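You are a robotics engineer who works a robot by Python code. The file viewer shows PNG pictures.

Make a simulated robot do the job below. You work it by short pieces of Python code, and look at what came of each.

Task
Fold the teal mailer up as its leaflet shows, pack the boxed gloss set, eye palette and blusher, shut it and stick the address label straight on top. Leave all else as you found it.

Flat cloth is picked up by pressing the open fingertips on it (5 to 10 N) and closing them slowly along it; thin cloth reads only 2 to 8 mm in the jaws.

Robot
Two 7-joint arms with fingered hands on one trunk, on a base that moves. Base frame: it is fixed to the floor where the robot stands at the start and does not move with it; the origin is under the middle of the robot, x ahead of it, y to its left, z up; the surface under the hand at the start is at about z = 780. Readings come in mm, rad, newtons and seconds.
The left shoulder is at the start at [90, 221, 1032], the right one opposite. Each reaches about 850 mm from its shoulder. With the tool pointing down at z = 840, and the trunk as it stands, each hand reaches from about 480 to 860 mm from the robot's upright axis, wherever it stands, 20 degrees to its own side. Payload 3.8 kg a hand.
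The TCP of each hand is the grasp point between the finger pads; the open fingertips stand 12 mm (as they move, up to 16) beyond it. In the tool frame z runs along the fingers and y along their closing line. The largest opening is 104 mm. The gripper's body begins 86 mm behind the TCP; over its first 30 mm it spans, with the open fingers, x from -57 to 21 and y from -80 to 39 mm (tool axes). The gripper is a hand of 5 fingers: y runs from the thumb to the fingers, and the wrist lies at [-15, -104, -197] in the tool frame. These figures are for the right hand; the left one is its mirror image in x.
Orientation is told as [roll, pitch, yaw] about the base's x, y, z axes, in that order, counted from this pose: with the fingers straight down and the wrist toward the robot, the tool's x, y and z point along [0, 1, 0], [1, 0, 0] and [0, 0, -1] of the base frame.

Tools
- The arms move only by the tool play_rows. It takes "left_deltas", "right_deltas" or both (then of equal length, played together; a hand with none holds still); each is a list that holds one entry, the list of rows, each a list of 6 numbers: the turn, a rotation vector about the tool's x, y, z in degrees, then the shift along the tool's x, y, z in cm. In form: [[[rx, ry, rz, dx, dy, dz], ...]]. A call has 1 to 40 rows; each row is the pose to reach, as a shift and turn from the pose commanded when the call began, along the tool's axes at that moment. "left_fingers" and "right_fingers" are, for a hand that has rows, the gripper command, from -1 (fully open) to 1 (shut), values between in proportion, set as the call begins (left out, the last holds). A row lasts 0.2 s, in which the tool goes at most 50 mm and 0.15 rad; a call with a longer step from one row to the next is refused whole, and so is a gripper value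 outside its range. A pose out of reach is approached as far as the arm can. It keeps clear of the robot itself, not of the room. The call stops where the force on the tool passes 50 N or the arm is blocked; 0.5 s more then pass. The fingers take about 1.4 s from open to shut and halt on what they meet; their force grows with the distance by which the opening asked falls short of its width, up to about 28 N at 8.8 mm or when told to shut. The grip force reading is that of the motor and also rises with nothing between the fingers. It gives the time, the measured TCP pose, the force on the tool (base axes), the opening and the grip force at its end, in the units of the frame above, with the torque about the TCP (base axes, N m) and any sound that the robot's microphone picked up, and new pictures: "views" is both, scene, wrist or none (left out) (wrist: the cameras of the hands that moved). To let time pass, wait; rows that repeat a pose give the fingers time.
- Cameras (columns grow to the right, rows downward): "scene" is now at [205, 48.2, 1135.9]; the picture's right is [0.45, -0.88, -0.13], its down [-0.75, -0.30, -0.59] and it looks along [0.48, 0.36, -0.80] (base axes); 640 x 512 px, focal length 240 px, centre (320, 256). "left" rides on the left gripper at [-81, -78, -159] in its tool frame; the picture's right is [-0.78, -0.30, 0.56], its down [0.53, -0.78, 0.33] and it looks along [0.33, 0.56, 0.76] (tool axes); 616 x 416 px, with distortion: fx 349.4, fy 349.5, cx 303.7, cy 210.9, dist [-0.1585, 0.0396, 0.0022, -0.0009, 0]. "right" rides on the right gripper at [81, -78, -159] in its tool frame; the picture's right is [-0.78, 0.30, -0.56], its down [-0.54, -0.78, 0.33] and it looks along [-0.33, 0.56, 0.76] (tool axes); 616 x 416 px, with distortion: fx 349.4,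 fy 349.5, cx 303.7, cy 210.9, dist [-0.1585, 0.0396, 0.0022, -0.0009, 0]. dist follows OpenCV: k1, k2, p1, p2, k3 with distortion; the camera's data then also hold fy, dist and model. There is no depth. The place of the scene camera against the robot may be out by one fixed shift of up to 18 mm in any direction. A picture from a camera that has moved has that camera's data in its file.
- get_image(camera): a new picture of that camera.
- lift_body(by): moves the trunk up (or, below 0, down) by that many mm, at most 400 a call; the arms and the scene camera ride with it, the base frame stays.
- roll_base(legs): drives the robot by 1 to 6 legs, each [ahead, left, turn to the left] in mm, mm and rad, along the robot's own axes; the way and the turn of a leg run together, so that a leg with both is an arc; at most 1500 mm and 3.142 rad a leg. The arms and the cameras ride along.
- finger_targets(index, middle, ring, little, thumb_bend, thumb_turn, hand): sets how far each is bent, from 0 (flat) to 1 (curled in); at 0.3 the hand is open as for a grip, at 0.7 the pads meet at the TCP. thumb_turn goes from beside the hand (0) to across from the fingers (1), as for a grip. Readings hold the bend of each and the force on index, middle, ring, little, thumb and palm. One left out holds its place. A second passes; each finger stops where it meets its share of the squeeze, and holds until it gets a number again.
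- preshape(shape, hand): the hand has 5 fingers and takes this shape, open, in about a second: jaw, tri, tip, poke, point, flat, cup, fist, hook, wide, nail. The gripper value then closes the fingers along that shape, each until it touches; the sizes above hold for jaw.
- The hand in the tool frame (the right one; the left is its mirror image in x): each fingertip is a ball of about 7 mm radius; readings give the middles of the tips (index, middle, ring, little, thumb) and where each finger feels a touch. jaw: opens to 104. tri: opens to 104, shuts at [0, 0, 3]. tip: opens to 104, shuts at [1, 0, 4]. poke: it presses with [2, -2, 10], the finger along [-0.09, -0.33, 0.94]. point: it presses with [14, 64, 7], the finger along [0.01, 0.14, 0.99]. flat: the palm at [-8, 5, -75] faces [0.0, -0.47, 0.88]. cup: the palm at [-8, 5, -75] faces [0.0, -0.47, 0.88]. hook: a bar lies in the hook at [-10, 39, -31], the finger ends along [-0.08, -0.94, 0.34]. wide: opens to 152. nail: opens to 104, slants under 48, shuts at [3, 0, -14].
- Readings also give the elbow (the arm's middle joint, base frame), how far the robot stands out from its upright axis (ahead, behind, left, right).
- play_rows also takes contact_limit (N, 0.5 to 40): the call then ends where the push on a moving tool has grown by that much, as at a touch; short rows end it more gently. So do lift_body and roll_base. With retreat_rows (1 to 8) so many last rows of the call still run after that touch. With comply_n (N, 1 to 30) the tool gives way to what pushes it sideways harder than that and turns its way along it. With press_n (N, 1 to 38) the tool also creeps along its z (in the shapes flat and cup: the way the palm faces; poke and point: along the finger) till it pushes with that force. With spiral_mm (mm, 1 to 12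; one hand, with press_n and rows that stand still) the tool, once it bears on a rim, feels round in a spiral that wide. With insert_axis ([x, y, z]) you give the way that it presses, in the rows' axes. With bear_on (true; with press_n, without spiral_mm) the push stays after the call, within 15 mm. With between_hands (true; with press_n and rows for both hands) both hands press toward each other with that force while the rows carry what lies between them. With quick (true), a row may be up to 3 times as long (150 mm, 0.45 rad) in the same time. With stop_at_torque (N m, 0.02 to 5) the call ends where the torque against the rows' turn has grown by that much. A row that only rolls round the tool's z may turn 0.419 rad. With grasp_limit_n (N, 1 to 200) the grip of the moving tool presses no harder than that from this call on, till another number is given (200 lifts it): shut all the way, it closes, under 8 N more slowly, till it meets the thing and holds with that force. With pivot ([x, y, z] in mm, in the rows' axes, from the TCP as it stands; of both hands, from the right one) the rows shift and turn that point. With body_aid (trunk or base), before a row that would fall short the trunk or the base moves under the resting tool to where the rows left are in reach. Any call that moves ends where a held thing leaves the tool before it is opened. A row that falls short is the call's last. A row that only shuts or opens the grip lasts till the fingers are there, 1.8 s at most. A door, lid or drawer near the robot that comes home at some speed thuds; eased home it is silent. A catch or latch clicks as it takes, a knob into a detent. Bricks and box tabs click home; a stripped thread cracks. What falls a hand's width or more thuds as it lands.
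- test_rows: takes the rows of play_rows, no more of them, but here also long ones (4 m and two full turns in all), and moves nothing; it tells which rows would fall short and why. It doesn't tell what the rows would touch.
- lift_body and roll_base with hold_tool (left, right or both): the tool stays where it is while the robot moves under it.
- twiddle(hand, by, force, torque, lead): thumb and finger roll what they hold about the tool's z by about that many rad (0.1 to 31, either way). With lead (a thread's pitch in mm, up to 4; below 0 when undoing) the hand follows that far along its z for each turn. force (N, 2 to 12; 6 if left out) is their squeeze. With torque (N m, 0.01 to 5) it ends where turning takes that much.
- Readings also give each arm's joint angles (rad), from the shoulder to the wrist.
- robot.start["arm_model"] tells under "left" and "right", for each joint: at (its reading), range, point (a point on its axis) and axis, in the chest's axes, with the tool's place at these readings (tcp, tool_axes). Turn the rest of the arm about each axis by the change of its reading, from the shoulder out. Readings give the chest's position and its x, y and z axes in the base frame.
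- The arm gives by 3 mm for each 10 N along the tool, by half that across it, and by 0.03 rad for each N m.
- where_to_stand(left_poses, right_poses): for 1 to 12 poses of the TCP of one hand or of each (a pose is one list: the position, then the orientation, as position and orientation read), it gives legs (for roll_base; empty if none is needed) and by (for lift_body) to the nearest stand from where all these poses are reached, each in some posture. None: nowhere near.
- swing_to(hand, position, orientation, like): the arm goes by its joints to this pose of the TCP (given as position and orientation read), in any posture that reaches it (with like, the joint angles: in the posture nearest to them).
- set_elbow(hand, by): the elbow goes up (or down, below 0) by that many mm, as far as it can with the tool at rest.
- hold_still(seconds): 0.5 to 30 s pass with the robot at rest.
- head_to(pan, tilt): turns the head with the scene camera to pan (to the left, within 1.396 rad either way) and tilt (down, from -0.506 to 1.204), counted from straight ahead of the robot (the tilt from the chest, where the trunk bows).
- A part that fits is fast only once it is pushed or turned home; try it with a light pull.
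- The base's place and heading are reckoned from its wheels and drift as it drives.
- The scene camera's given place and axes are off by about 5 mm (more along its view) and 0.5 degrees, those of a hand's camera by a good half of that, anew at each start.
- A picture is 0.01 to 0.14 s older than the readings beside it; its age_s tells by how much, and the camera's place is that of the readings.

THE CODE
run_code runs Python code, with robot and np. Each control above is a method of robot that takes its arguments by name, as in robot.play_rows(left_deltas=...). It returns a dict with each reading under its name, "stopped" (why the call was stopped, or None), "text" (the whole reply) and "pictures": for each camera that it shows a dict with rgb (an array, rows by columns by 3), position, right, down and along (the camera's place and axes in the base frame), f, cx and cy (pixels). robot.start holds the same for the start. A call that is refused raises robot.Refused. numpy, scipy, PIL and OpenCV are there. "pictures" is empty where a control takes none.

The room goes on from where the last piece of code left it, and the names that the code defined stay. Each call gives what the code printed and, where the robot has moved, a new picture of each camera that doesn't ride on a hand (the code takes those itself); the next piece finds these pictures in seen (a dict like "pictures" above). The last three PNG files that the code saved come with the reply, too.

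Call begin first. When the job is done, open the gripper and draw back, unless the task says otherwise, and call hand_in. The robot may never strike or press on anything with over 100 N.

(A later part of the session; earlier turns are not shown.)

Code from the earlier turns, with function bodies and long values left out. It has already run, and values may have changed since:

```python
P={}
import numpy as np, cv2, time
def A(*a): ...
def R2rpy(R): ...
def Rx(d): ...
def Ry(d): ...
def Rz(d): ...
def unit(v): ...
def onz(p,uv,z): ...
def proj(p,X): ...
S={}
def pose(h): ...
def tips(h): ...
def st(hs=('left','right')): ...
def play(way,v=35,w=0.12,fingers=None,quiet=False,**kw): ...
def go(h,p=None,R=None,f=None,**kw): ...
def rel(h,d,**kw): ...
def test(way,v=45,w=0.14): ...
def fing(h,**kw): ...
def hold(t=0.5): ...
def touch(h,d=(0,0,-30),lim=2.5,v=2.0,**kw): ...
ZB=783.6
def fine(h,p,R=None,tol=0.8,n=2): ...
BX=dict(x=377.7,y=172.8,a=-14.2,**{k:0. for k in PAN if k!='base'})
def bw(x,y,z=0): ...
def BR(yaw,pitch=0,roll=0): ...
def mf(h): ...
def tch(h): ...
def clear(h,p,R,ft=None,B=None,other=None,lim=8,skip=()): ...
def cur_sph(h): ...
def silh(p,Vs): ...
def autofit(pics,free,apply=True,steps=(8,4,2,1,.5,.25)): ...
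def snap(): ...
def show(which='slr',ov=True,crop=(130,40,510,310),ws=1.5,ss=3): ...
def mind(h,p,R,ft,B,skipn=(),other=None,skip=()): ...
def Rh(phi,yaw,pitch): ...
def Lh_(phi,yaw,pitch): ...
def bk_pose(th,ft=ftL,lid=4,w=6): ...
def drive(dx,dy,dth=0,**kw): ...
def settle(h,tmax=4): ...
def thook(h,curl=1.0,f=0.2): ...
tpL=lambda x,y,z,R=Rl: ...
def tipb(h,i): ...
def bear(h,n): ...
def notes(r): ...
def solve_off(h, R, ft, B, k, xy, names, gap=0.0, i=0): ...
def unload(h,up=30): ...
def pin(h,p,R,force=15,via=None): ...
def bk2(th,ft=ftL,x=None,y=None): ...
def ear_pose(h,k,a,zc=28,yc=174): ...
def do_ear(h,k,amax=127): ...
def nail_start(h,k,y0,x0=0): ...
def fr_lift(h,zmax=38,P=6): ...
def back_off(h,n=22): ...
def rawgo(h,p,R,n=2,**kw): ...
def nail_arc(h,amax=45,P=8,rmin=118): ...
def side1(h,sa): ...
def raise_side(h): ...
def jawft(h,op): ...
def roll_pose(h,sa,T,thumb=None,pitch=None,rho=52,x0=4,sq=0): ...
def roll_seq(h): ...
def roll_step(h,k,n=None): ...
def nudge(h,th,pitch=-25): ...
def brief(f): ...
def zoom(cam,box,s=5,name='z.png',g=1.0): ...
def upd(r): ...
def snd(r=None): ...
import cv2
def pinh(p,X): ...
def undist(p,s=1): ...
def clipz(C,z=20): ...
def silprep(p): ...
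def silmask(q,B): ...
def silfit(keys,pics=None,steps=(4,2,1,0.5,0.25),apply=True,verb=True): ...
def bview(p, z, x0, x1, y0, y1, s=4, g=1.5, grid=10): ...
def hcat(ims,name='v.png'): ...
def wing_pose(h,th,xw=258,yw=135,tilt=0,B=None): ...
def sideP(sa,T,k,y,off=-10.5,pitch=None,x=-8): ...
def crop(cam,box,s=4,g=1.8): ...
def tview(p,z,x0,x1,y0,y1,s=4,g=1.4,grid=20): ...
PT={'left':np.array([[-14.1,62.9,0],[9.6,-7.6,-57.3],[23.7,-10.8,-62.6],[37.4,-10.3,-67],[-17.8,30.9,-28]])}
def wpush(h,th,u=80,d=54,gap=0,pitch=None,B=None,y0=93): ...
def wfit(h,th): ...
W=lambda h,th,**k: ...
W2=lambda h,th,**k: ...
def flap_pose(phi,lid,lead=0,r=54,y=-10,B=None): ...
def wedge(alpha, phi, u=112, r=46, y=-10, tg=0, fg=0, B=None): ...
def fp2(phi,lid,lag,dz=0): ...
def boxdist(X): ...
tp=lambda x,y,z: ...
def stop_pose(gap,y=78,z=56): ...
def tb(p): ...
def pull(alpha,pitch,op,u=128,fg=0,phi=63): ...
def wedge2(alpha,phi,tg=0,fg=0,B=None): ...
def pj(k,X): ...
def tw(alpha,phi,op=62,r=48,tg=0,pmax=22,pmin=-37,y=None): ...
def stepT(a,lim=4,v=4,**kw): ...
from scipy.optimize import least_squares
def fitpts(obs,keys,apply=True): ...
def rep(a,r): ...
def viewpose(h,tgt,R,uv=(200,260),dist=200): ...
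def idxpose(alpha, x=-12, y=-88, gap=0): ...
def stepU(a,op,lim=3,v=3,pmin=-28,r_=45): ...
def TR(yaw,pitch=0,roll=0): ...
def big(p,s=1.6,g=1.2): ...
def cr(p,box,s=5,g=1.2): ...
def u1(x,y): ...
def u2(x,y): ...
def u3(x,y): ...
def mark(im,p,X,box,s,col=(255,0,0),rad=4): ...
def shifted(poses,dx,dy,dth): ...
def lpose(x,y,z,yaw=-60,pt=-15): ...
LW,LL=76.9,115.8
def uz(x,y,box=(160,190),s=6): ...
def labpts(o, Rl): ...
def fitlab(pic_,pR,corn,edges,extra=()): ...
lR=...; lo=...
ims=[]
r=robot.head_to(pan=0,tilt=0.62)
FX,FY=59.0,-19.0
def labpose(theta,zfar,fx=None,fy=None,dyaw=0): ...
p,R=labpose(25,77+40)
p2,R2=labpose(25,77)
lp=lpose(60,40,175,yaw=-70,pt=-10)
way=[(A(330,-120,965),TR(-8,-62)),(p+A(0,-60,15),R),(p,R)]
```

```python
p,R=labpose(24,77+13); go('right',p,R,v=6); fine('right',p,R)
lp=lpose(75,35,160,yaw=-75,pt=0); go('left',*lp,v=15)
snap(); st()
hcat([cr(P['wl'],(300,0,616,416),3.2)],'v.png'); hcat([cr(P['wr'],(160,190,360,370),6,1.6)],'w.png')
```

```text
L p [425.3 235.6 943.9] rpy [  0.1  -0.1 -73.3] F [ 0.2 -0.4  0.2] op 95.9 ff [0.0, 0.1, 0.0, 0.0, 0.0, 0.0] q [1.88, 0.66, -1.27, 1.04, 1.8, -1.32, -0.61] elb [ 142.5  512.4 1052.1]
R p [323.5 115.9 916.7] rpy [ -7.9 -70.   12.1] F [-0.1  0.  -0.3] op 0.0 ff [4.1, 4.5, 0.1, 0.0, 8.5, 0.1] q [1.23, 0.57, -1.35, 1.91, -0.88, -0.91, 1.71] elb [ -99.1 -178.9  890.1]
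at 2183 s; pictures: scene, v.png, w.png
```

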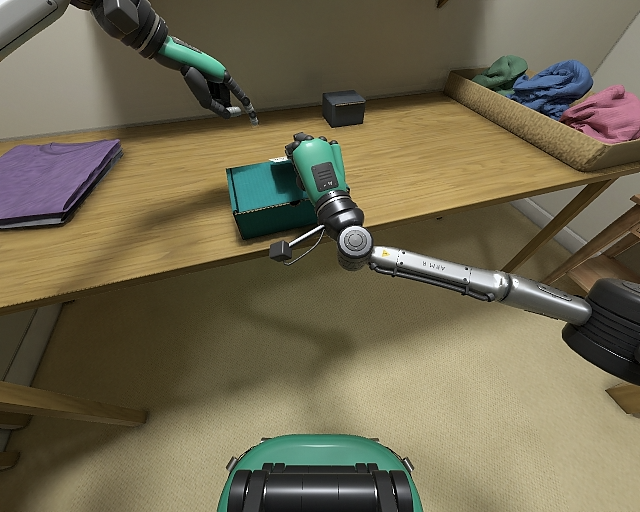

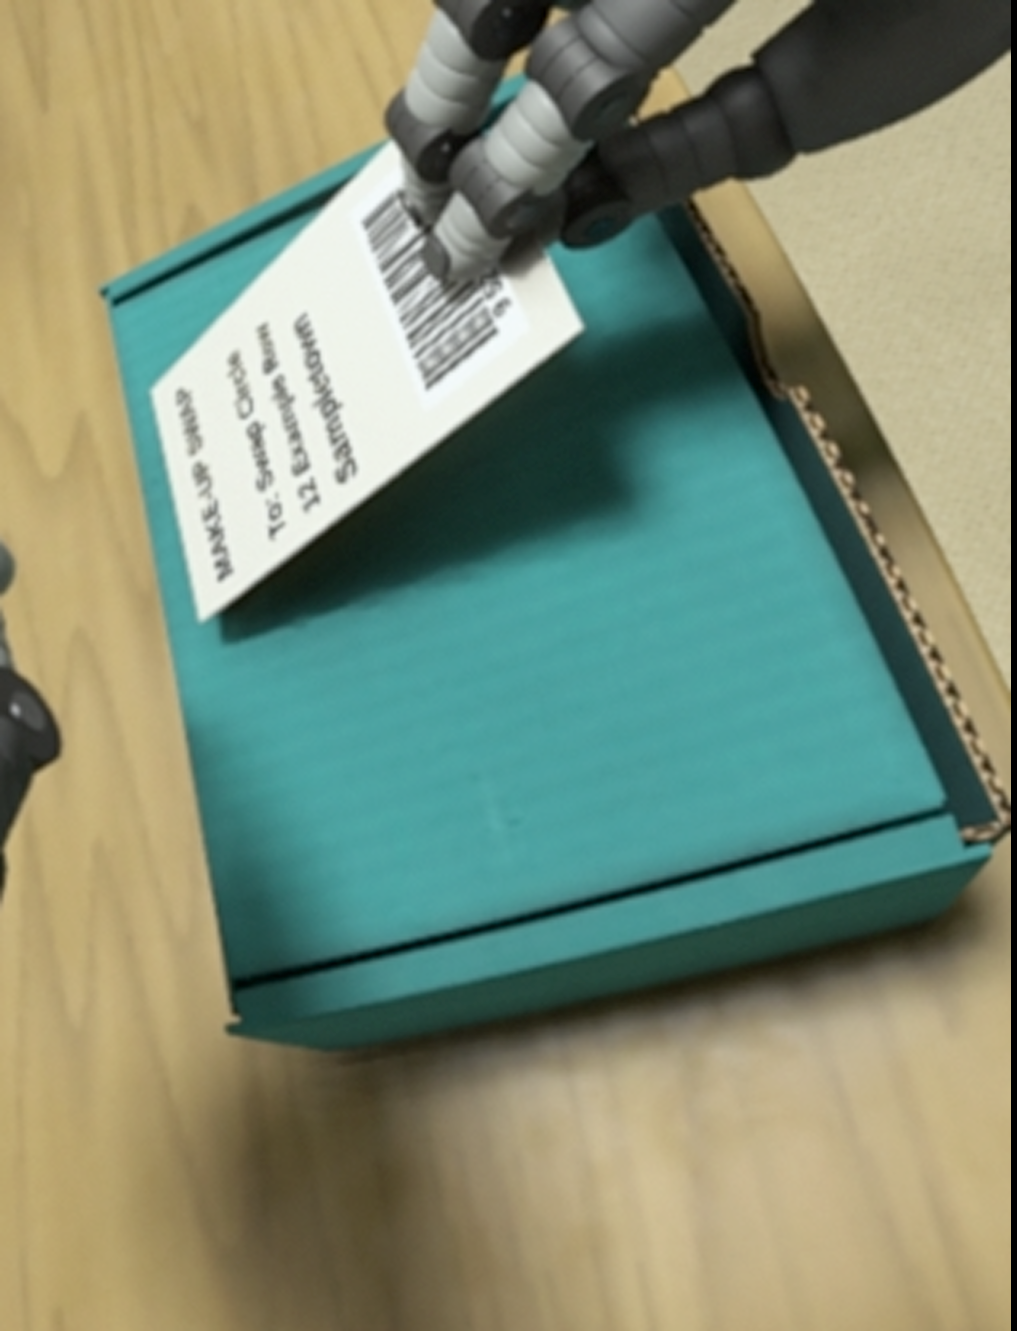

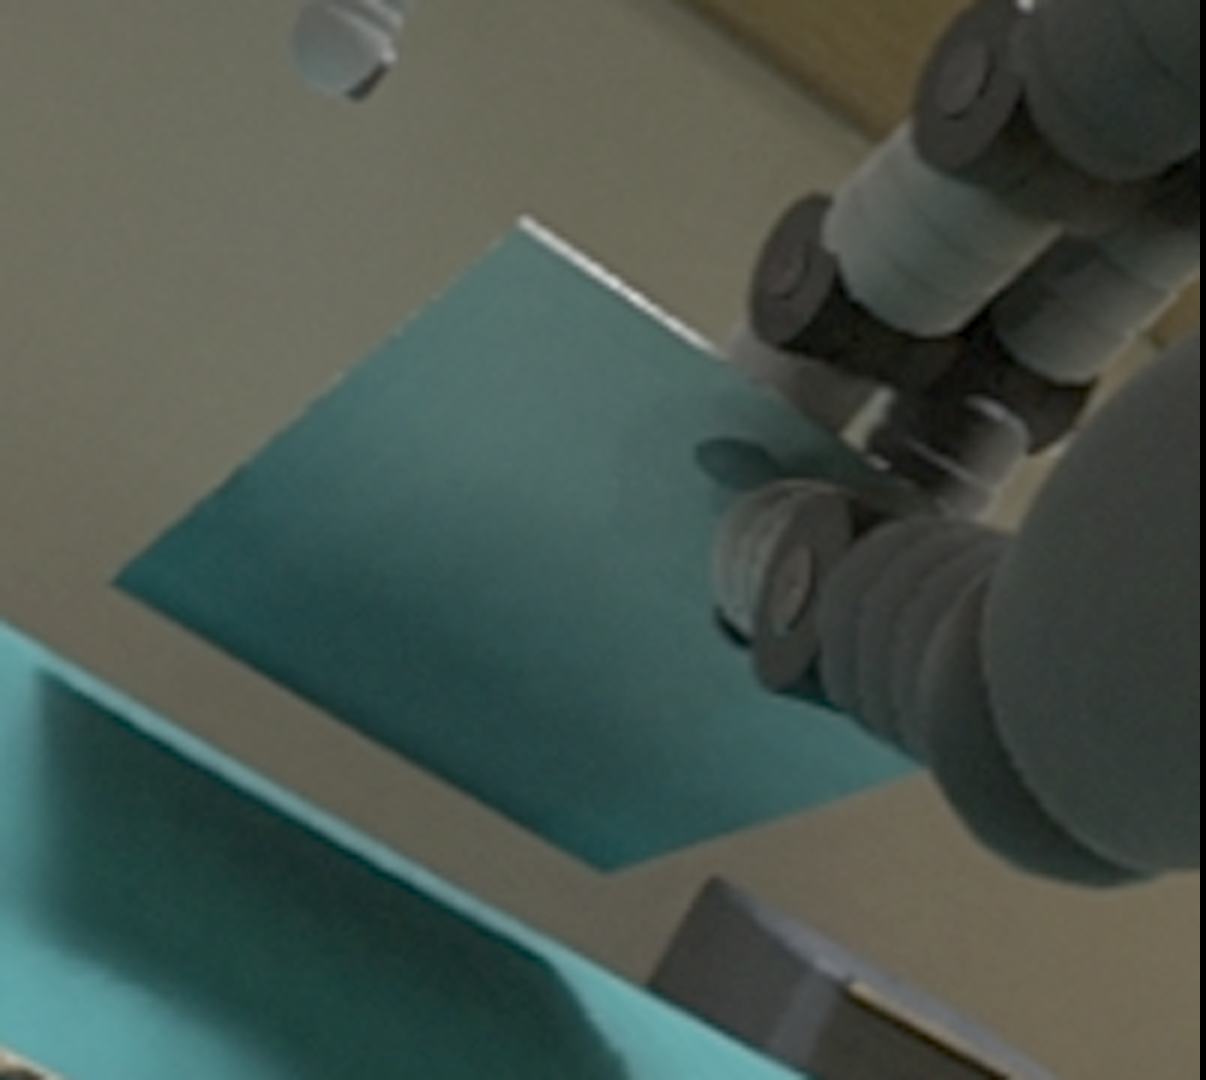

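```python
def ul(x,y): return uz(x,y,(300,0),3.2)
def edged(pic_,Xa,Xb,uv):
    Q=np.array([np.array(proj(pic_,Xa*(1-t)+Xb*t)).ravel() for t in np.linspace(0,1,80)])
    i=min(np.argmin(np.linalg.norm(Q-uv,axis=1)),78); d=unit(Q[i+1]-Q[i]); e=uv-Q[i]; return d[0]*e[1]-d[1]*e[0]
def lidpts(v,zb=77.3):
    x,y,a,W,L,zf=v; Rr=Rz(a); c=A(x,y,ZB)
    return dict(BL=c+Rr@A(L/2,W/2,zb),BR=c+Rr@A(L/2,-W/2,zb),FL=c+Rr@A(-L/2,W/2,zf),FR=c+Rr@A(-L/2,-W/2,zf))
pl=P['wl']
def resl(v):
    L=lidpts(v); r=[np.array(proj(pl,L[k])).ravel()-uv for k,uv in dict(BL=ul(232,980),BR=ul(111,308),FL=ul(945,803)).items()]
    r.append([edged(pl,L['FL'],L['FR'],ul(655,215)),edged(pl,L['BR'],L['FR'],ul(315,208)),0.3*(v[5]-70)])
    return np.concatenate(r)
s=least_squares(resl,[355,134,1.7,210,152,70]); LID=s.x; print('lid',LID.round(1),s.fun.round(1))
lo,lR=fitlab(P['wr'],pose('right'),dict(NL=uz(521,220),FL=uz(111,582),FR=uz(607,874)),[(('NL','NR'),uz(960,513)),(('FR','NR'),uz(922,768))])
p,R=pose('right'); Lw=labpts(p+R@lo,R@lR)
def lidc(X): return (Rz(LID[2]).T@(X-A(LID[0],LID[1],ZB))).round(1)
for k,uv in dict(FL=ul(201,622),FR=ul(151,391),NL=ul(585,328)).items():
    print(k,'right-cam',lidc(Lw[k]),'left-cam at that z',lidc(np.array(onz(pl,uv,Lw[k][2]))),np.array(proj(pl,Lw[k])).ravel()-uv)
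# label from left cam alone
def resL(v):
    L=labpts(v[:3],Rz(v[5])@Ry(v[4])@Rx(v[3])); r=[np.array(proj(pl,L[k])).ravel()-uv for k,uv in dict(FL=ul(201,622),FR=ul(151,391),NL=ul(585,328)).items()]
    r.append([edged(pl,L['FR'],L['NR'],ul(385,145)),edged(pl,L['NL'],L['NR'],ul(548,252))]); return np.concatenate(r)
s=least_squares(resL,list(p+R@lo)+[0,25,1.7]); print('left-only label',lidc(s.x[:3]),s.x[3:].round(1),s.fun.round(1))
L2=labpts(s.x[:3],Rz(s.x[5])@Ry(s.x[4])@Rx(s.x[3])); print({k:lidc(v) for k,v in L2.items()})
```

```text
lid [353.4 136.9   2.  210.  148.7  72.2] [-0.2 -0.2 -0.  -0.4  0.4  0.1  0.5 -0.4  0.7]
o [  1.    0.7 -12.5] rot(label x,y,z) deg [ 3.3  6.3 -1.5] res [ 0.2 -0.2  0.   0.2  0.1 -0.1 -0.3  0.2  0.2]
FL right-cam [61.9 19.  86.9] left-cam at that z [62.4 19.5 86.9] [ 0.4 -0.8]
FR right-cam [ 61.9 -57.9  87.2] left-cam at that z [ 63.3 -56.5  87.2] [ 1.1 -1.9]
NL right-cam [-42.1  19.2 137.8] left-cam at that z [-40.8  19.4 137.8] [ 2.  -1.2]
left-only label [-40.6 -20.3 136.6] [-0.6 26.1  2.4] [ 0.1  0.3 -0.1 -0.3  0.  -0.2 -0.2  0.2]
{'NL': array([-41. ,  18.2, 136.2]), 'NR': array([-40.2, -58.7, 137. ]), 'FL': array([62.9, 18.9, 85.2]), 'FR': array([ 63.8, -58. ,  86. ])}
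at 2183 s; pictures: none, as the robot has not moved
```

```python
BX.update(x=353.4,y=136.9,a=2.0); Rb=Rz(2.0); FX,FY=57.0,-19.3
p,R=labpose(25,77+6,dyaw=-0.2); go('right',p,R,v=4); fine('right',p,R,tol=1.2)
p,R=labpose(25,76.5,dyaw=-0.2); r=go('right',p,R,v=1.5,contact_limit=1.5); print(r['stopped'],mf('right'))
# flatten about the far edge, hand orientation kept
pin_=A(0,0,3); d=LL+lo[2]-3
far=bw(FX,FY,76.5)
def flat(th,R): 
    c=p+R@pin_; v=c-far; return c+ Rb@A(-d*(np.cos(np.radians(th))-np.cos(np.radians(25))),0,d*(np.sin(np.radians(th))-np.sin(np.radians(25))))-R@pin_
ftR=(tips('right')-pose('right')[0])@pose('right')[1]
for th in (22,19):
    q=flat(th,R); print(th,clear('right',q,R,ftR,BX,lim=20))
    r=go('right',q,R,v=1.5,contact_limit=1.5); print(r['stopped'],mf('right').round(1),tch('right'))
snap(); st()
hcat([cr(P['wl'],(300,0,616,330),3.2),cr(P['wr'],(160,190,360,370),4.5,1.6)],'v.png')
```

```text
None [ 0.1 -0.1 -0.1]
22 th1/front:16 th2/front:18
None [ 0.1  0.1 -0. ] [[8.8, -0.6, 3.0], [-8.8, -2.1, 3.6], None, None, [-0.3, -0.9, 2.0]]
19 th1/front:12 th2/front:14 th2/lid:19
None [-0.1  0.1 -0. ] [[8.7, -0.2, 3.1], [-8.7, -2.3, 3.2], None, None, [0.0, -0.4, 2.1]]
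L p [425.3 235.1 943.5] rpy [  0.    0.  -73.3] F [0.  0.1 0.4] op 95.9 ff [0.0, 0.1, 0.0, 0.0, 0.0, 0.0] q [1.88, 0.66, -1.27, 1.04, 1.8, -1.32, -0.61] elb [ 142.1  512.7 1053.5]
R p [312.4 117.1 893.9] rpy [ -7.9 -71.   12.1] F [-0.1  0.4  0.9] op 0.0 ff [3.9, 5.0, 0.0, 0.0, 8.6, 0.0] q [1.19, 0.58, -1.39, 1.91, -0.99, -0.94, 1.78] elb [-107.7 -176.5  878.6]
at 2191 s; pictures: scene, v.png
```

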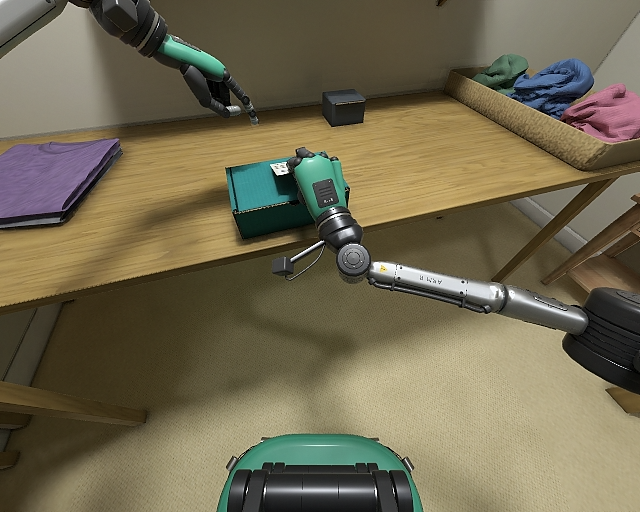

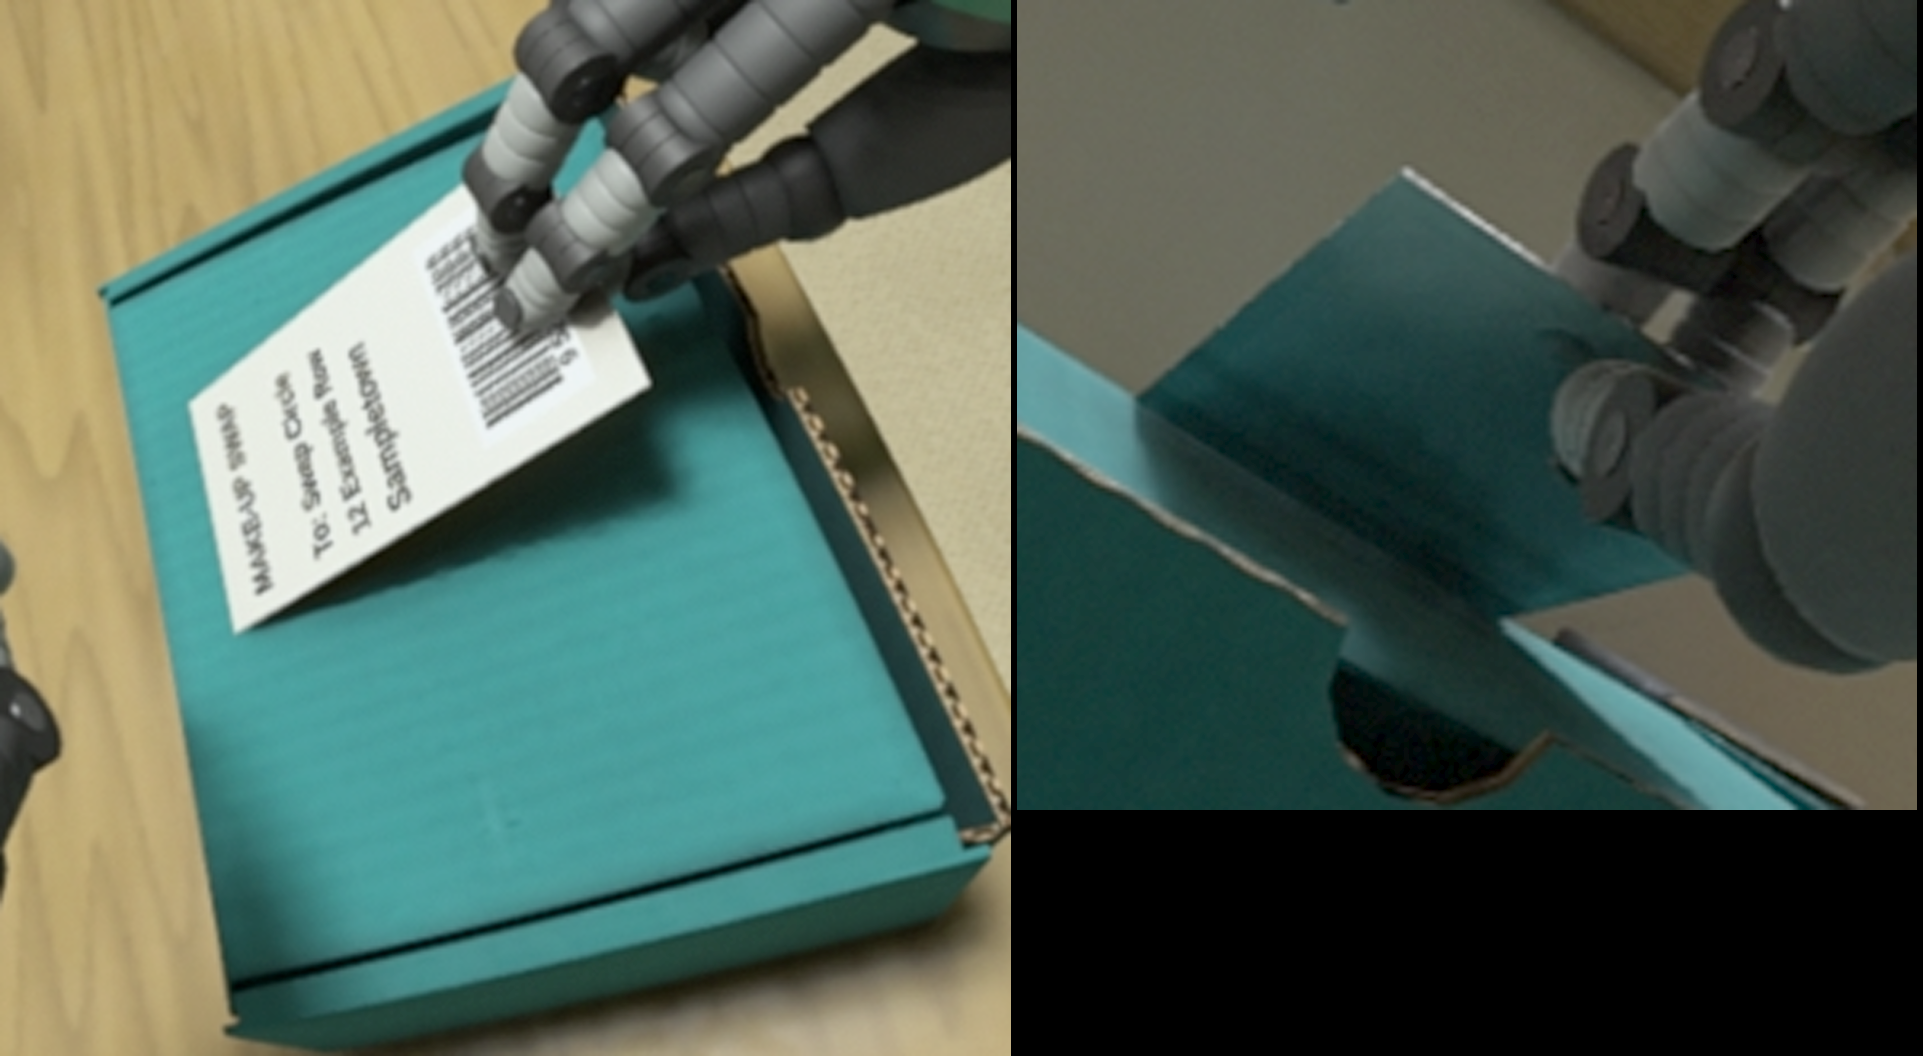

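```python
pl=P['wl']
for k,uv in dict(FL=ul(235,633),FR=ul(189,403)).items(): print(k,lidc(np.array(onz(pl,uv,ZB+77))))
def resL(v):
    L=labpts(v[:3],Rz(v[5])@Ry(v[4])@Rx(v[3])); r=[np.array(proj(pl,L[k])).ravel()-uv for k,uv in dict(FL=ul(235,633),FR=ul(189,403),NL=ul(652,384)).items()]
    r.append([edged(pl,L['FR'],L['NR'],ul(462,187)),edged(pl,L['NL'],L['NR'],ul(612,305))]); return np.concatenate(r)
s=least_squares(resL,list(bw(-50,-19,112))+[0,19,2]); print('left-only label',lidc(s.x[:3]),s.x[3:].round(1),s.fun.round(1))
L2=labpts(s.x[:3],Rz(s.x[5])@Ry(s.x[4])@Rx(s.x[3])); print({k:lidc(v) for k,v in L2.items()})
q=flat(16,R); print(clear('right',q,R,ftR,BX,lim=20))
r=go('right',q,R,v=1.5,contact_limit=1.5); print(r['stopped'],mf('right').round(1),tch('right'))
ftL=(tips('left')-pose('left')[0])@pose('left')[1]; print(ftL.round(1),PT['left'].round(1))
lp=lpose(45,-19.3,105,yaw=-80,pt=-5)
print(clear('left',lp[0],lp[1],ftL,BX,other=cur_sph('right'),lim=45),test({'left':[lp]})[:30])
go('left',*lp,v=10); snap(); st()
hcat([big(P['wl'],1.5),big(P['wr'],1.5,1.6)],'v.png')
```

```text
FL [57.7 22.3 77. ]
FR [ 56.7 -53.4  77. ]
left-only label [-50.4 -17.3 111.5] [ 0.  19.6  1.4] [ 0.1 -0.1 -0.1  0.1 -0.3  0.1  0.  -0.4]
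{'NL': array([-50. ,  21.1, 111.5]), 'NR': array([-50.9, -55.8, 111.5]), 'FL': array([59.1, 19.9, 72.7]), 'FR': array([ 58.2, -57. ,  72.7])}
th1/front:8 th2/front:9 th2/lid:14 th2/flap:15 th3/lid:15 th3/flap:18 th1/flap:19 th1/lid:19 th3/front:19
None [ 0.   0.1 -0.1] [[9.0, -0.9, 3.6], [-9.9, -2.0, 2.9], None, None, [-0.6, -0.9, 2.4]]
[[-14.1  63.1   0.6]
 [ 10.   -7.5 -56.6]
 [ 25.2  -8.8 -61.9]
 [ 37.1  -9.1 -66.9]
 [-16.9  31.6 -26.9]] [[-14.1  62.9   0. ]
 [  9.6  -7.6 -57.3]
 [ 23.7 -10.8 -62.6]
 [ 37.4 -10.3 -67. ]
 [-17.8  30.9 -28. ]]
idx3/lid:21 idx2/lid:35 idx3/back:40 th3/other:idx3:68 every row is in reach
left fin
L p [399.6 183.5 882.3] rpy [ -0.1  -4.9 -77.8] F [-0.5 -0.2 -0.3] op 95.9 ff [0.0, 0.0, 0.0, 0.0, 0.1, 0.1] q [1.72, 0.66, -1.24, 1.2, 1.79, -1.15, -0.62] elb [ 137.8  516.  1012.3]
R p [310.8 115.  891. ] rpy [ -7.9 -71.   12. ] F [-0.1 -0.6  0.7] op 0.0 ff [4.2, 4.2, 0.0, 0.0, 8.4, 0.0] q [1.18, 0.58, -1.39, 1.9, -1.0, -0.93, 1.79] elb [-109.2 -177.8  876.1]
at 2195 s; pictures: scene, v.png
```

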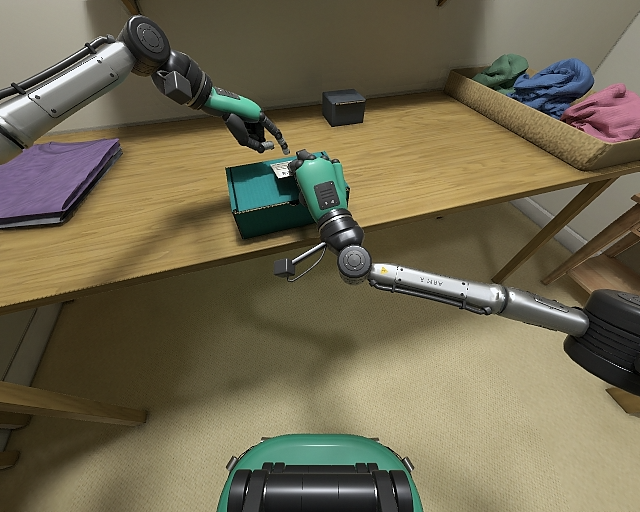

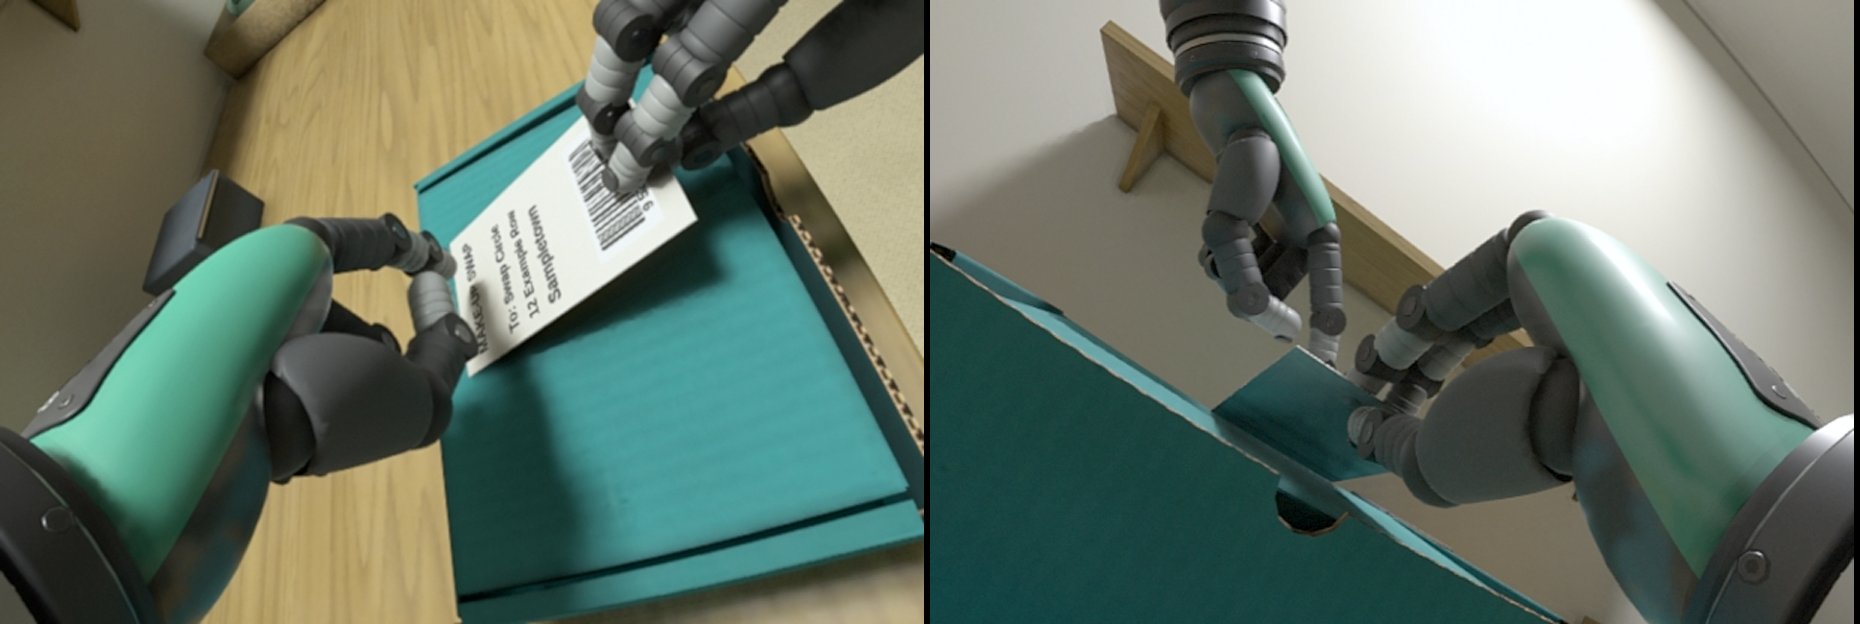

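```python
lp=lpose(44,-19.3,93,yaw=-80,pt=-5); go('left',*lp,v=4,contact_limit=1.2)
r=touch('left',(0,0,-12),lim=1.5,v=1.5); print(r['stopped'],tipb('left',0),mf('left').round(1))
bear('left',3.5); print(tipb('left',0),mf('left').round(1),mf('right').round(1))
print(S['right_bend'])
b=S['right_bend']
fing('right',index=b[0]-0.12,middle=b[1]-0.12); settle('right')
print([tipb('right',i) for i in (0,1,4)],tch('right'),mf('left').round(1),tipb('left',0))
snap(); st()
hcat([big(P['wl'],1.5),big(P['wr'],1.5,1.6)],'v.png')
```

```text
stopped in row 8 (left hand): the force on the tool changed by as much as was asked; the commanded pose now lies on the row's line, as far along as the tool got [ 44.8 -18.5  84.9] [-0.1  0.6  0.8]
left bears [1.  1.2 3.4] [3.5, 0.1, 0.1, 0.0, 0.0, 0.0]
[ 44.1 -19.8  83.3] [0.9 0.4 2.8] [-0.7  0.   0.1]
[0.71, 0.71, 1.0, 1.0, 0.7, 1.0]
[array([-31.8,  -7.5, 123.4]), array([-29.6, -23.8, 126.5]), array([-41.1, -19.2,  99.8])] [None, None, None, None, [0.4, -1.8, 2.9]] [1.1 0.2 4.1] [ 44.8 -19.9  82.6]
L p [399.6 182.7 861. ] rpy [ -0.2  -5.6 -78. ] F [0.6 0.5 4.4] op 0.0 ff [4.2, 0.0, 0.1, 0.0, 0.1, 0.0] q [1.69, 0.67, -1.26, 1.21, 1.8, -1.1, -0.65] elb [ 139.6  517.9 1007.6]
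R p [313.1 116.5 892.3] rpy [ -7.9 -71.   12. ] F [-0.7  0.3 -0.1] op 13.2 ff [0.0, 0.0, 0.0, 0.0, 0.8, 0.0] q [1.18, 0.58, -1.39, 1.9, -1.0, -0.93, 1.79] elb [-110.6 -177.2  877.3]
at 2205 s; pictures: scene, v.png
```

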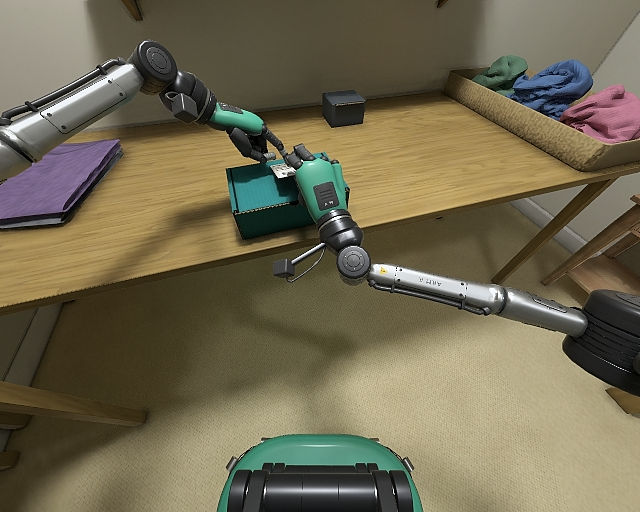

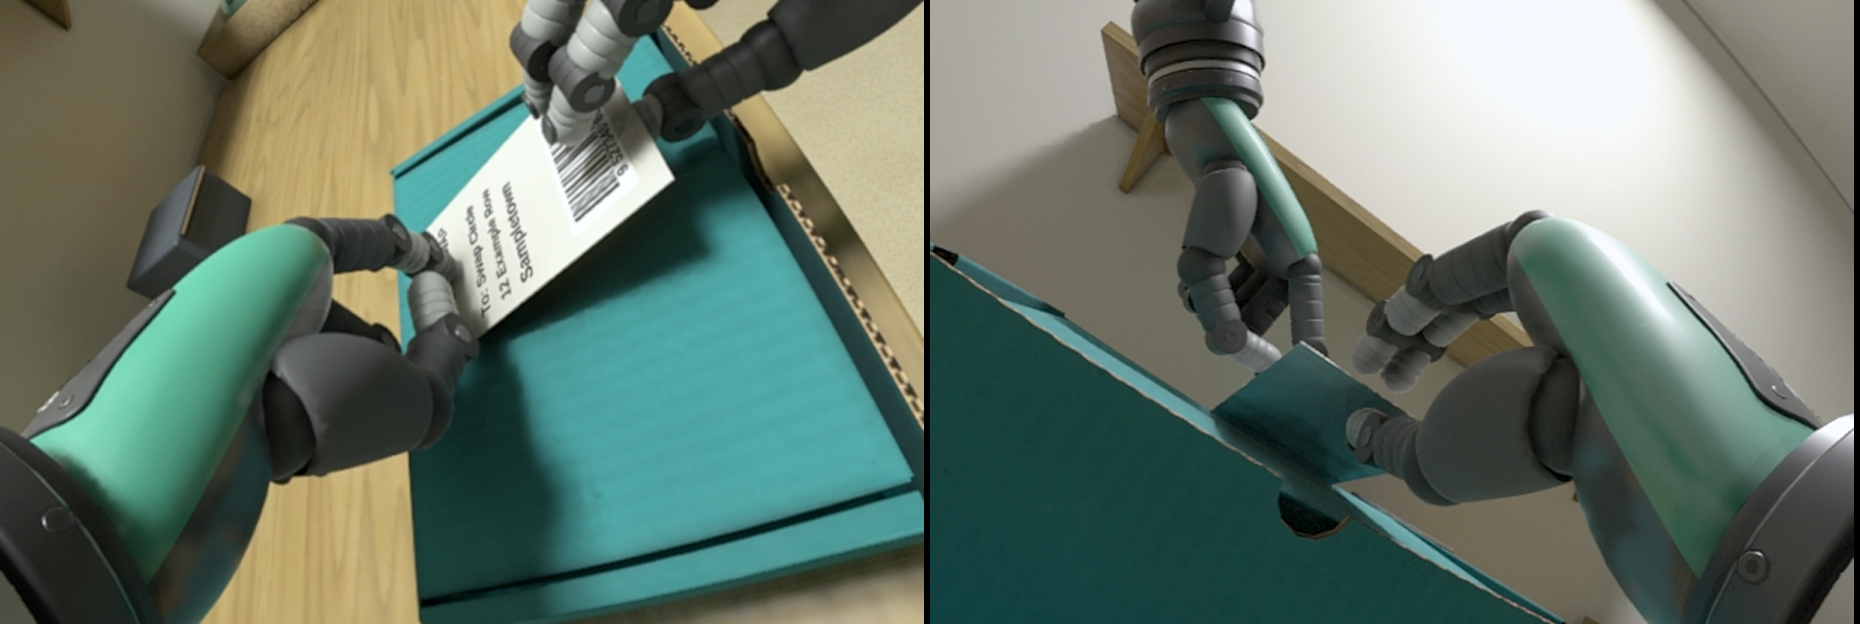

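```python
ims=[]
for d in [(-9,0,0),(-8,0,-2),(-10,0,0)]:
    r=rel('right',Rb@A(*d),v=1.5); hold(0.5)
    print(r['stopped'],tipb('right',4),tch('right'),mf('right').round(1),mf('left').round(1),tipb('left',0))
    snap(); ims.append(cr(P['wl'],(240,0,616,416),1.7))
hcat(ims,'v.png')
```

```text
None [-50.8 -19.   97.9] [None, None, None, None, [0.8, -1.3, 3.0]] [ 0.2 -0.2 -0.4] [ 0.4 -0.   3.3] [ 43.1 -19.2  83.7]
None [-58.5 -19.8  97.3] [None, None, None, None, [0.3, -1.7, 5.4]] [-0.8  0.1 -0.1] [0.3 0.6 3.2] [ 43.6 -20.   82.7]
None [-68.7 -20.3  98.2] None [ 0.3 -0.2  0.1] [-0.7  0.8  2.7] [ 43.8 -21.1  78.6]
at 2215 s; pictures: scene, v.png
```

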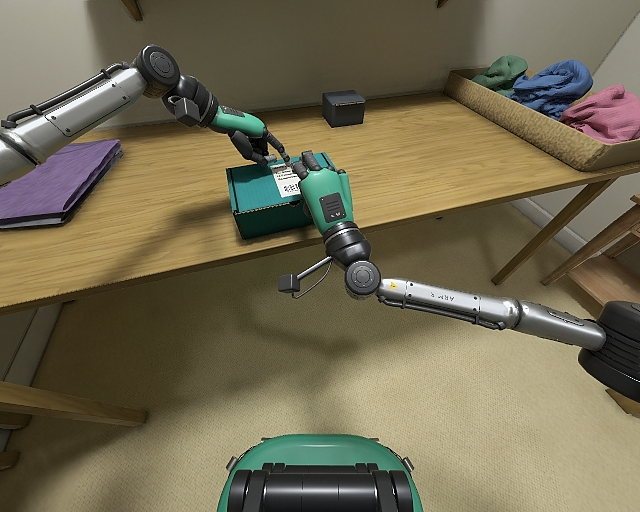

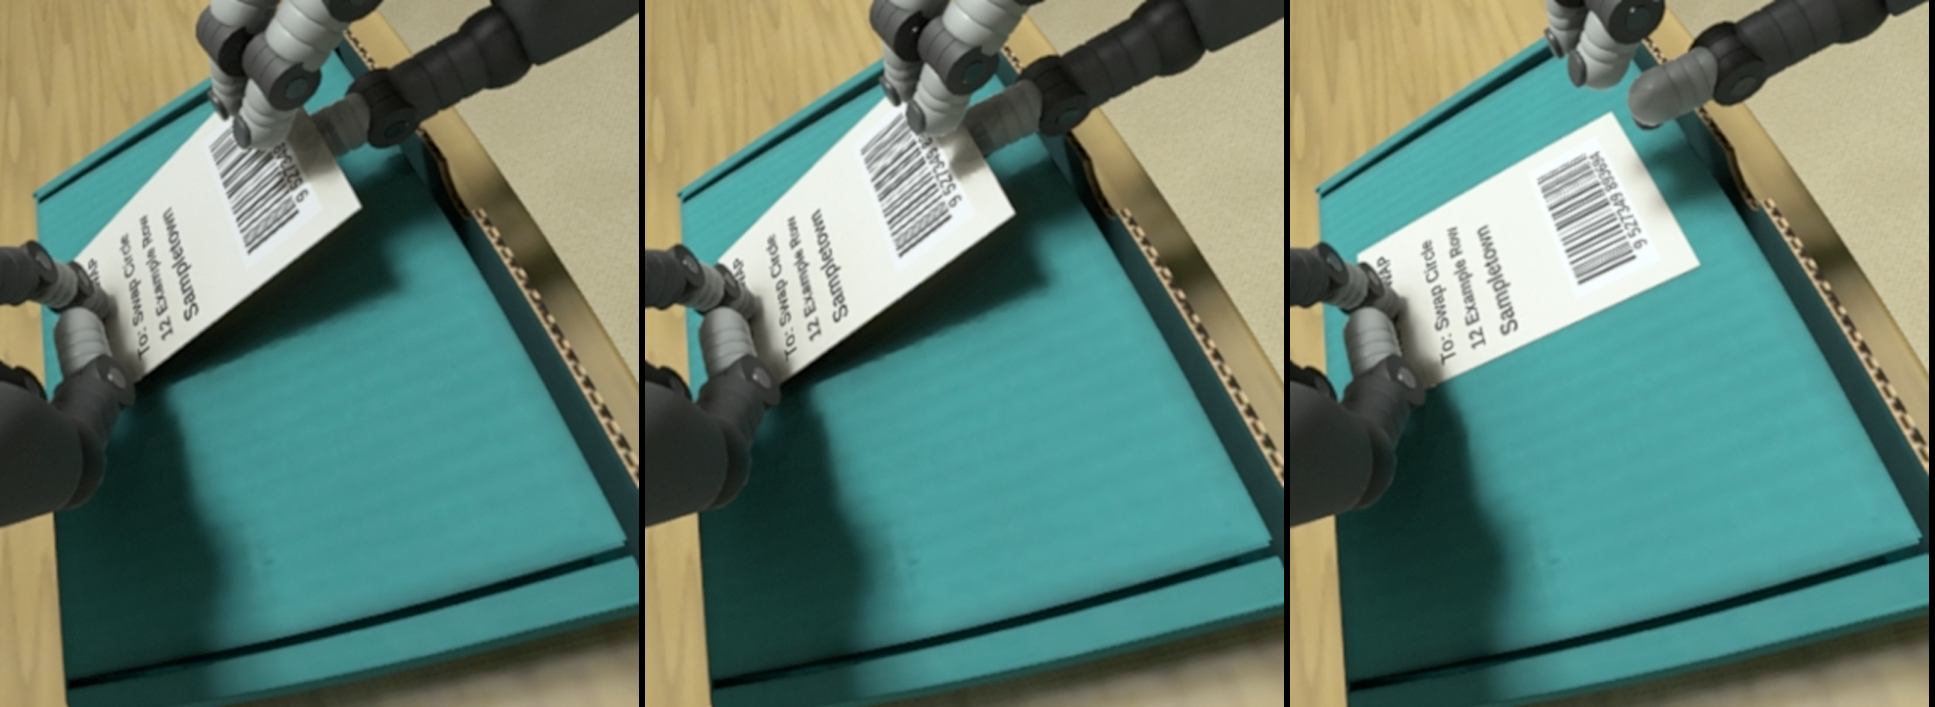

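```python
rel('right',Rb@A(-25,0,12),v=6)
go('right',bw(-130,-150,170),BR(10,-50),v=25)
unload('left',25)
lp=lpose(85,35,160,yaw=-75,pt=0); go('left',*lp,v=20)
snap(); st()
hcat([cr(P['wl'],(300,0,616,416),3.2)],'v.png')
```

```text
L p [432.4 239.6 942.6] rpy [  0.1  -0.2 -72.9] F [-0.1 -0.3 -0.4] op 0.0 ff [0.1, 0.0, 0.0, 0.0, 0.0, 0.0] q [1.88, 0.64, -1.26, 1.0, 1.79, -1.33, -0.63] elb [ 142.7  506.  1053.8]
R p [228.1 -19.2 953.7] rpy [ -0.2 -50.   12.1] F [-0.2  0.1  0.8] op 13.9 ff [0.0, 0.1, 0.0, 0.0, 0.1, 0.0] q [1.46, 1.28, -1.28, 2.33, -0.03, -0.54, 1.46] elb [-246.4 -279.1  999.9]
at 2221 s; pictures: scene, v.png
```

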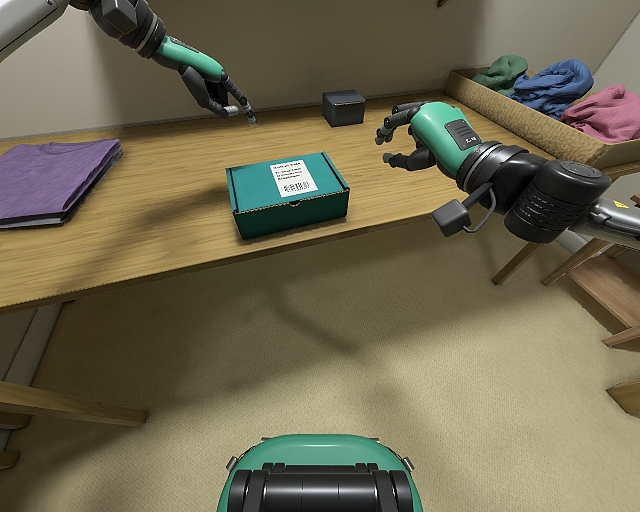

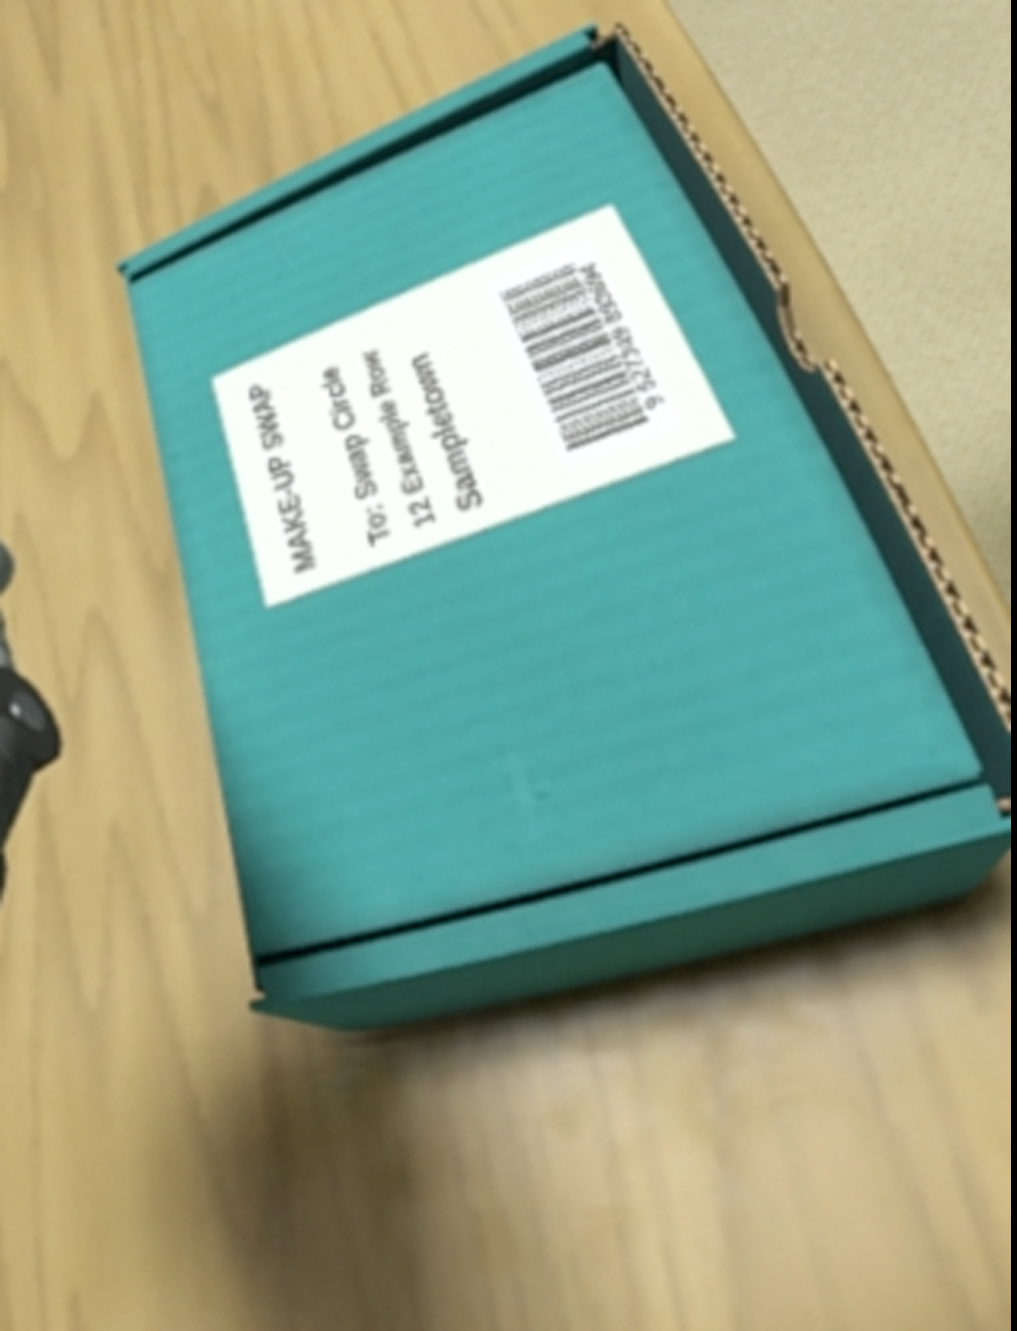

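```python
def undist(p,uvs):
    K=np.array([[p['f'],0,p['cx']],[0,p.get('fy',p['f']),p['cy']],[0,0,1]]); return cv2.undistortPoints(np.array(uvs,float).reshape(-1,1,2),K,np.array(p['dist'],float)).reshape(-1,2)
def meas(p,lid,lab):
    H=cv2.getPerspectiveTransform(undist(p,lid).astype(np.float32),np.float32([[74.5,105],[74.5,-105],[-74.5,-105],[-74.5,105]]))
    Q=cv2.perspectiveTransform(undist(p,lab).reshape(-1,1,2),H).reshape(-1,2); print(Q.round(1),'centre',Q.mean(0).round(1))
    d=(Q[0]-Q[3])+(Q[1]-Q[2]); e=(Q[0]-Q[1])+(Q[3]-Q[2]); print('angle',np.degrees(np.arctan2(d[1],d[0])).round(2),np.degrees(np.arctan2(-e[0],e[1])).round(2))
meas(P['wl'],[ul(256,958),ul(128,284),ul(606,62),ul(981,774)],[ul(267,607),ul(211,379),ul(611,204),ul(736,437)])
def presspt(x,y,n=6):
    lp=lpose(x,y,92,yaw=-75,pt=-8); go('left',*lp,v=20)
    r=touch('left',(0,0,-22),lim=1.5,v=2.5)
    bear('left',n); hold(1.0); print((x,y),tipb('left',0),mf('left').round(1))
    unload('left',14)
go('left',*lpose(0,-19,115,yaw=-75,pt=-8))
presspt(0,-19,8)
```

```text
[[ 55.2  20.1]
 [ 56.  -55.6]
 [-57.6 -56.9]
 [-58.8  19.3]] centre [ -1.3 -18.3]
angle 0.56 0.77
left bears [-0.2  1.3  6.3] [7.2, 0.1, 0.0, 0.0, 0.0, 0.1]
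(0, -19) [  1.7 -17.5  77.4] [-0.6  1.8  7.6]
  !! left off by 4.2 mm 0.018 rad
at 2231 s; pictures: scene
```

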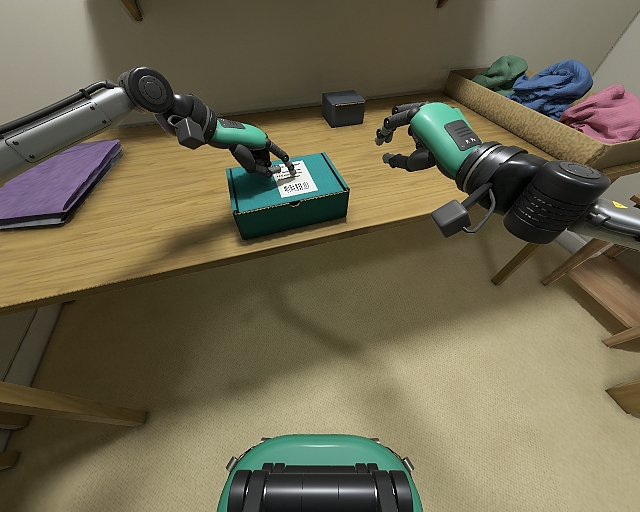

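```python
for x,y in [(44,8),(44,-19),(44,-45),(0,-45),(-46,-45),(-46,-19),(-46,8),(0,8)]:
    presspt(x,y,6)
go('left',*lpose(20,0,125,yaw=-75,pt=-5)); lp=lpose(85,35,160,yaw=-75,pt=0); go('left',*lp,v=20)
hold(3); snap(); st()
hcat([cr(P['wl'],(300,0,616,416),3.2)],'v.png')
```

```text
left bears [-0.2  1.5  6. ] [5.9, 0.0, 0.0, 0.0, 0.0, 0.0]
(44, 8) [45.   7.5 77.5] [-0.4  0.6  5.6]
  !! left off by 4.4 mm 0.012 rad
left bears [-0.3  0.8  4.8] [5.4, 0.0, 0.1, 0.1, 0.1, 0.0]
(44, -19) [ 46.1 -20.2  77.4] [-0.   1.1  5.1]
left bears [-0.2  1.2  4.5] [5.8, 0.1, 0.0, 0.0, 0.1, 0.0]
(44, -45) [ 44.2 -44.6  77.8] [-0.7  1.8  6. ]
  !! left off by 3.7 mm 0.015 rad
left bears [-0.9  2.6  5.2] [4.2, 0.0, 0.1, 0.0, 0.1, 0.1]
(0, -45) [ -0.9 -45.5  75.5] [-0.4  1.7  5.5]
left bears [-0.3  1.8  5.5] [5.2, 0.1, 0.0, 0.0, 0.1, 0.1]
(-46, -45) [-45.3 -44.1  76.2] [-0.3  0.9  5.7]
  !! left off by 3.9 mm 0.012 rad
left bears [-0.2  1.5  4.8] [4.6, 0.0, 0.0, 0.0, 0.0, 0.0]
(-46, -19) [-46.7 -20.9  75.1] [-0.2  1.6  5.9]
left bears [-0.1  2.3  5. ] [5.1, 0.0, 0.0, 0.1, 0.0, 0.1]
(-46, 8) [-46.6   6.8  76.6] [-0.8  2.4  5.5]
  !! left off by 5.9 mm 0.014 rad
left bears [-0.3  0.2  5.8] [6.3, 0.2, 0.0, 0.0, 0.0, 0.0]
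(0, 8) [ 0.2  6.5 77. ] [-0.3  0.4  6.5]
  !! left off by 4.3 mm 0.013 rad
L p [432.3 238.8 946.6] rpy [ -0.2  -0.2 -73.2] F [0.2 1.  0. ] op 95.8 ff [0.0, 0.0, 0.0, 0.1, 0.0, 0.0] q [1.78, 0.6, -1.06, 1.0, 1.64, -1.41, -0.62] elb [ 146.8  498.7 1038.1]
R p [228.3 -18.6 954.6] rpy [ -0.4 -50.1  12.3] F [ 0.4 -0.2  0.1] op 13.9 ff [0.0, 0.0, 0.0, 0.0, 0.1, 0.0] q [1.45, 1.28, -1.28, 2.33, -0.03, -0.54, 1.46] elb [-243.5 -277.7 1001.9]
at 2304 s; pictures: scene, v.png
```

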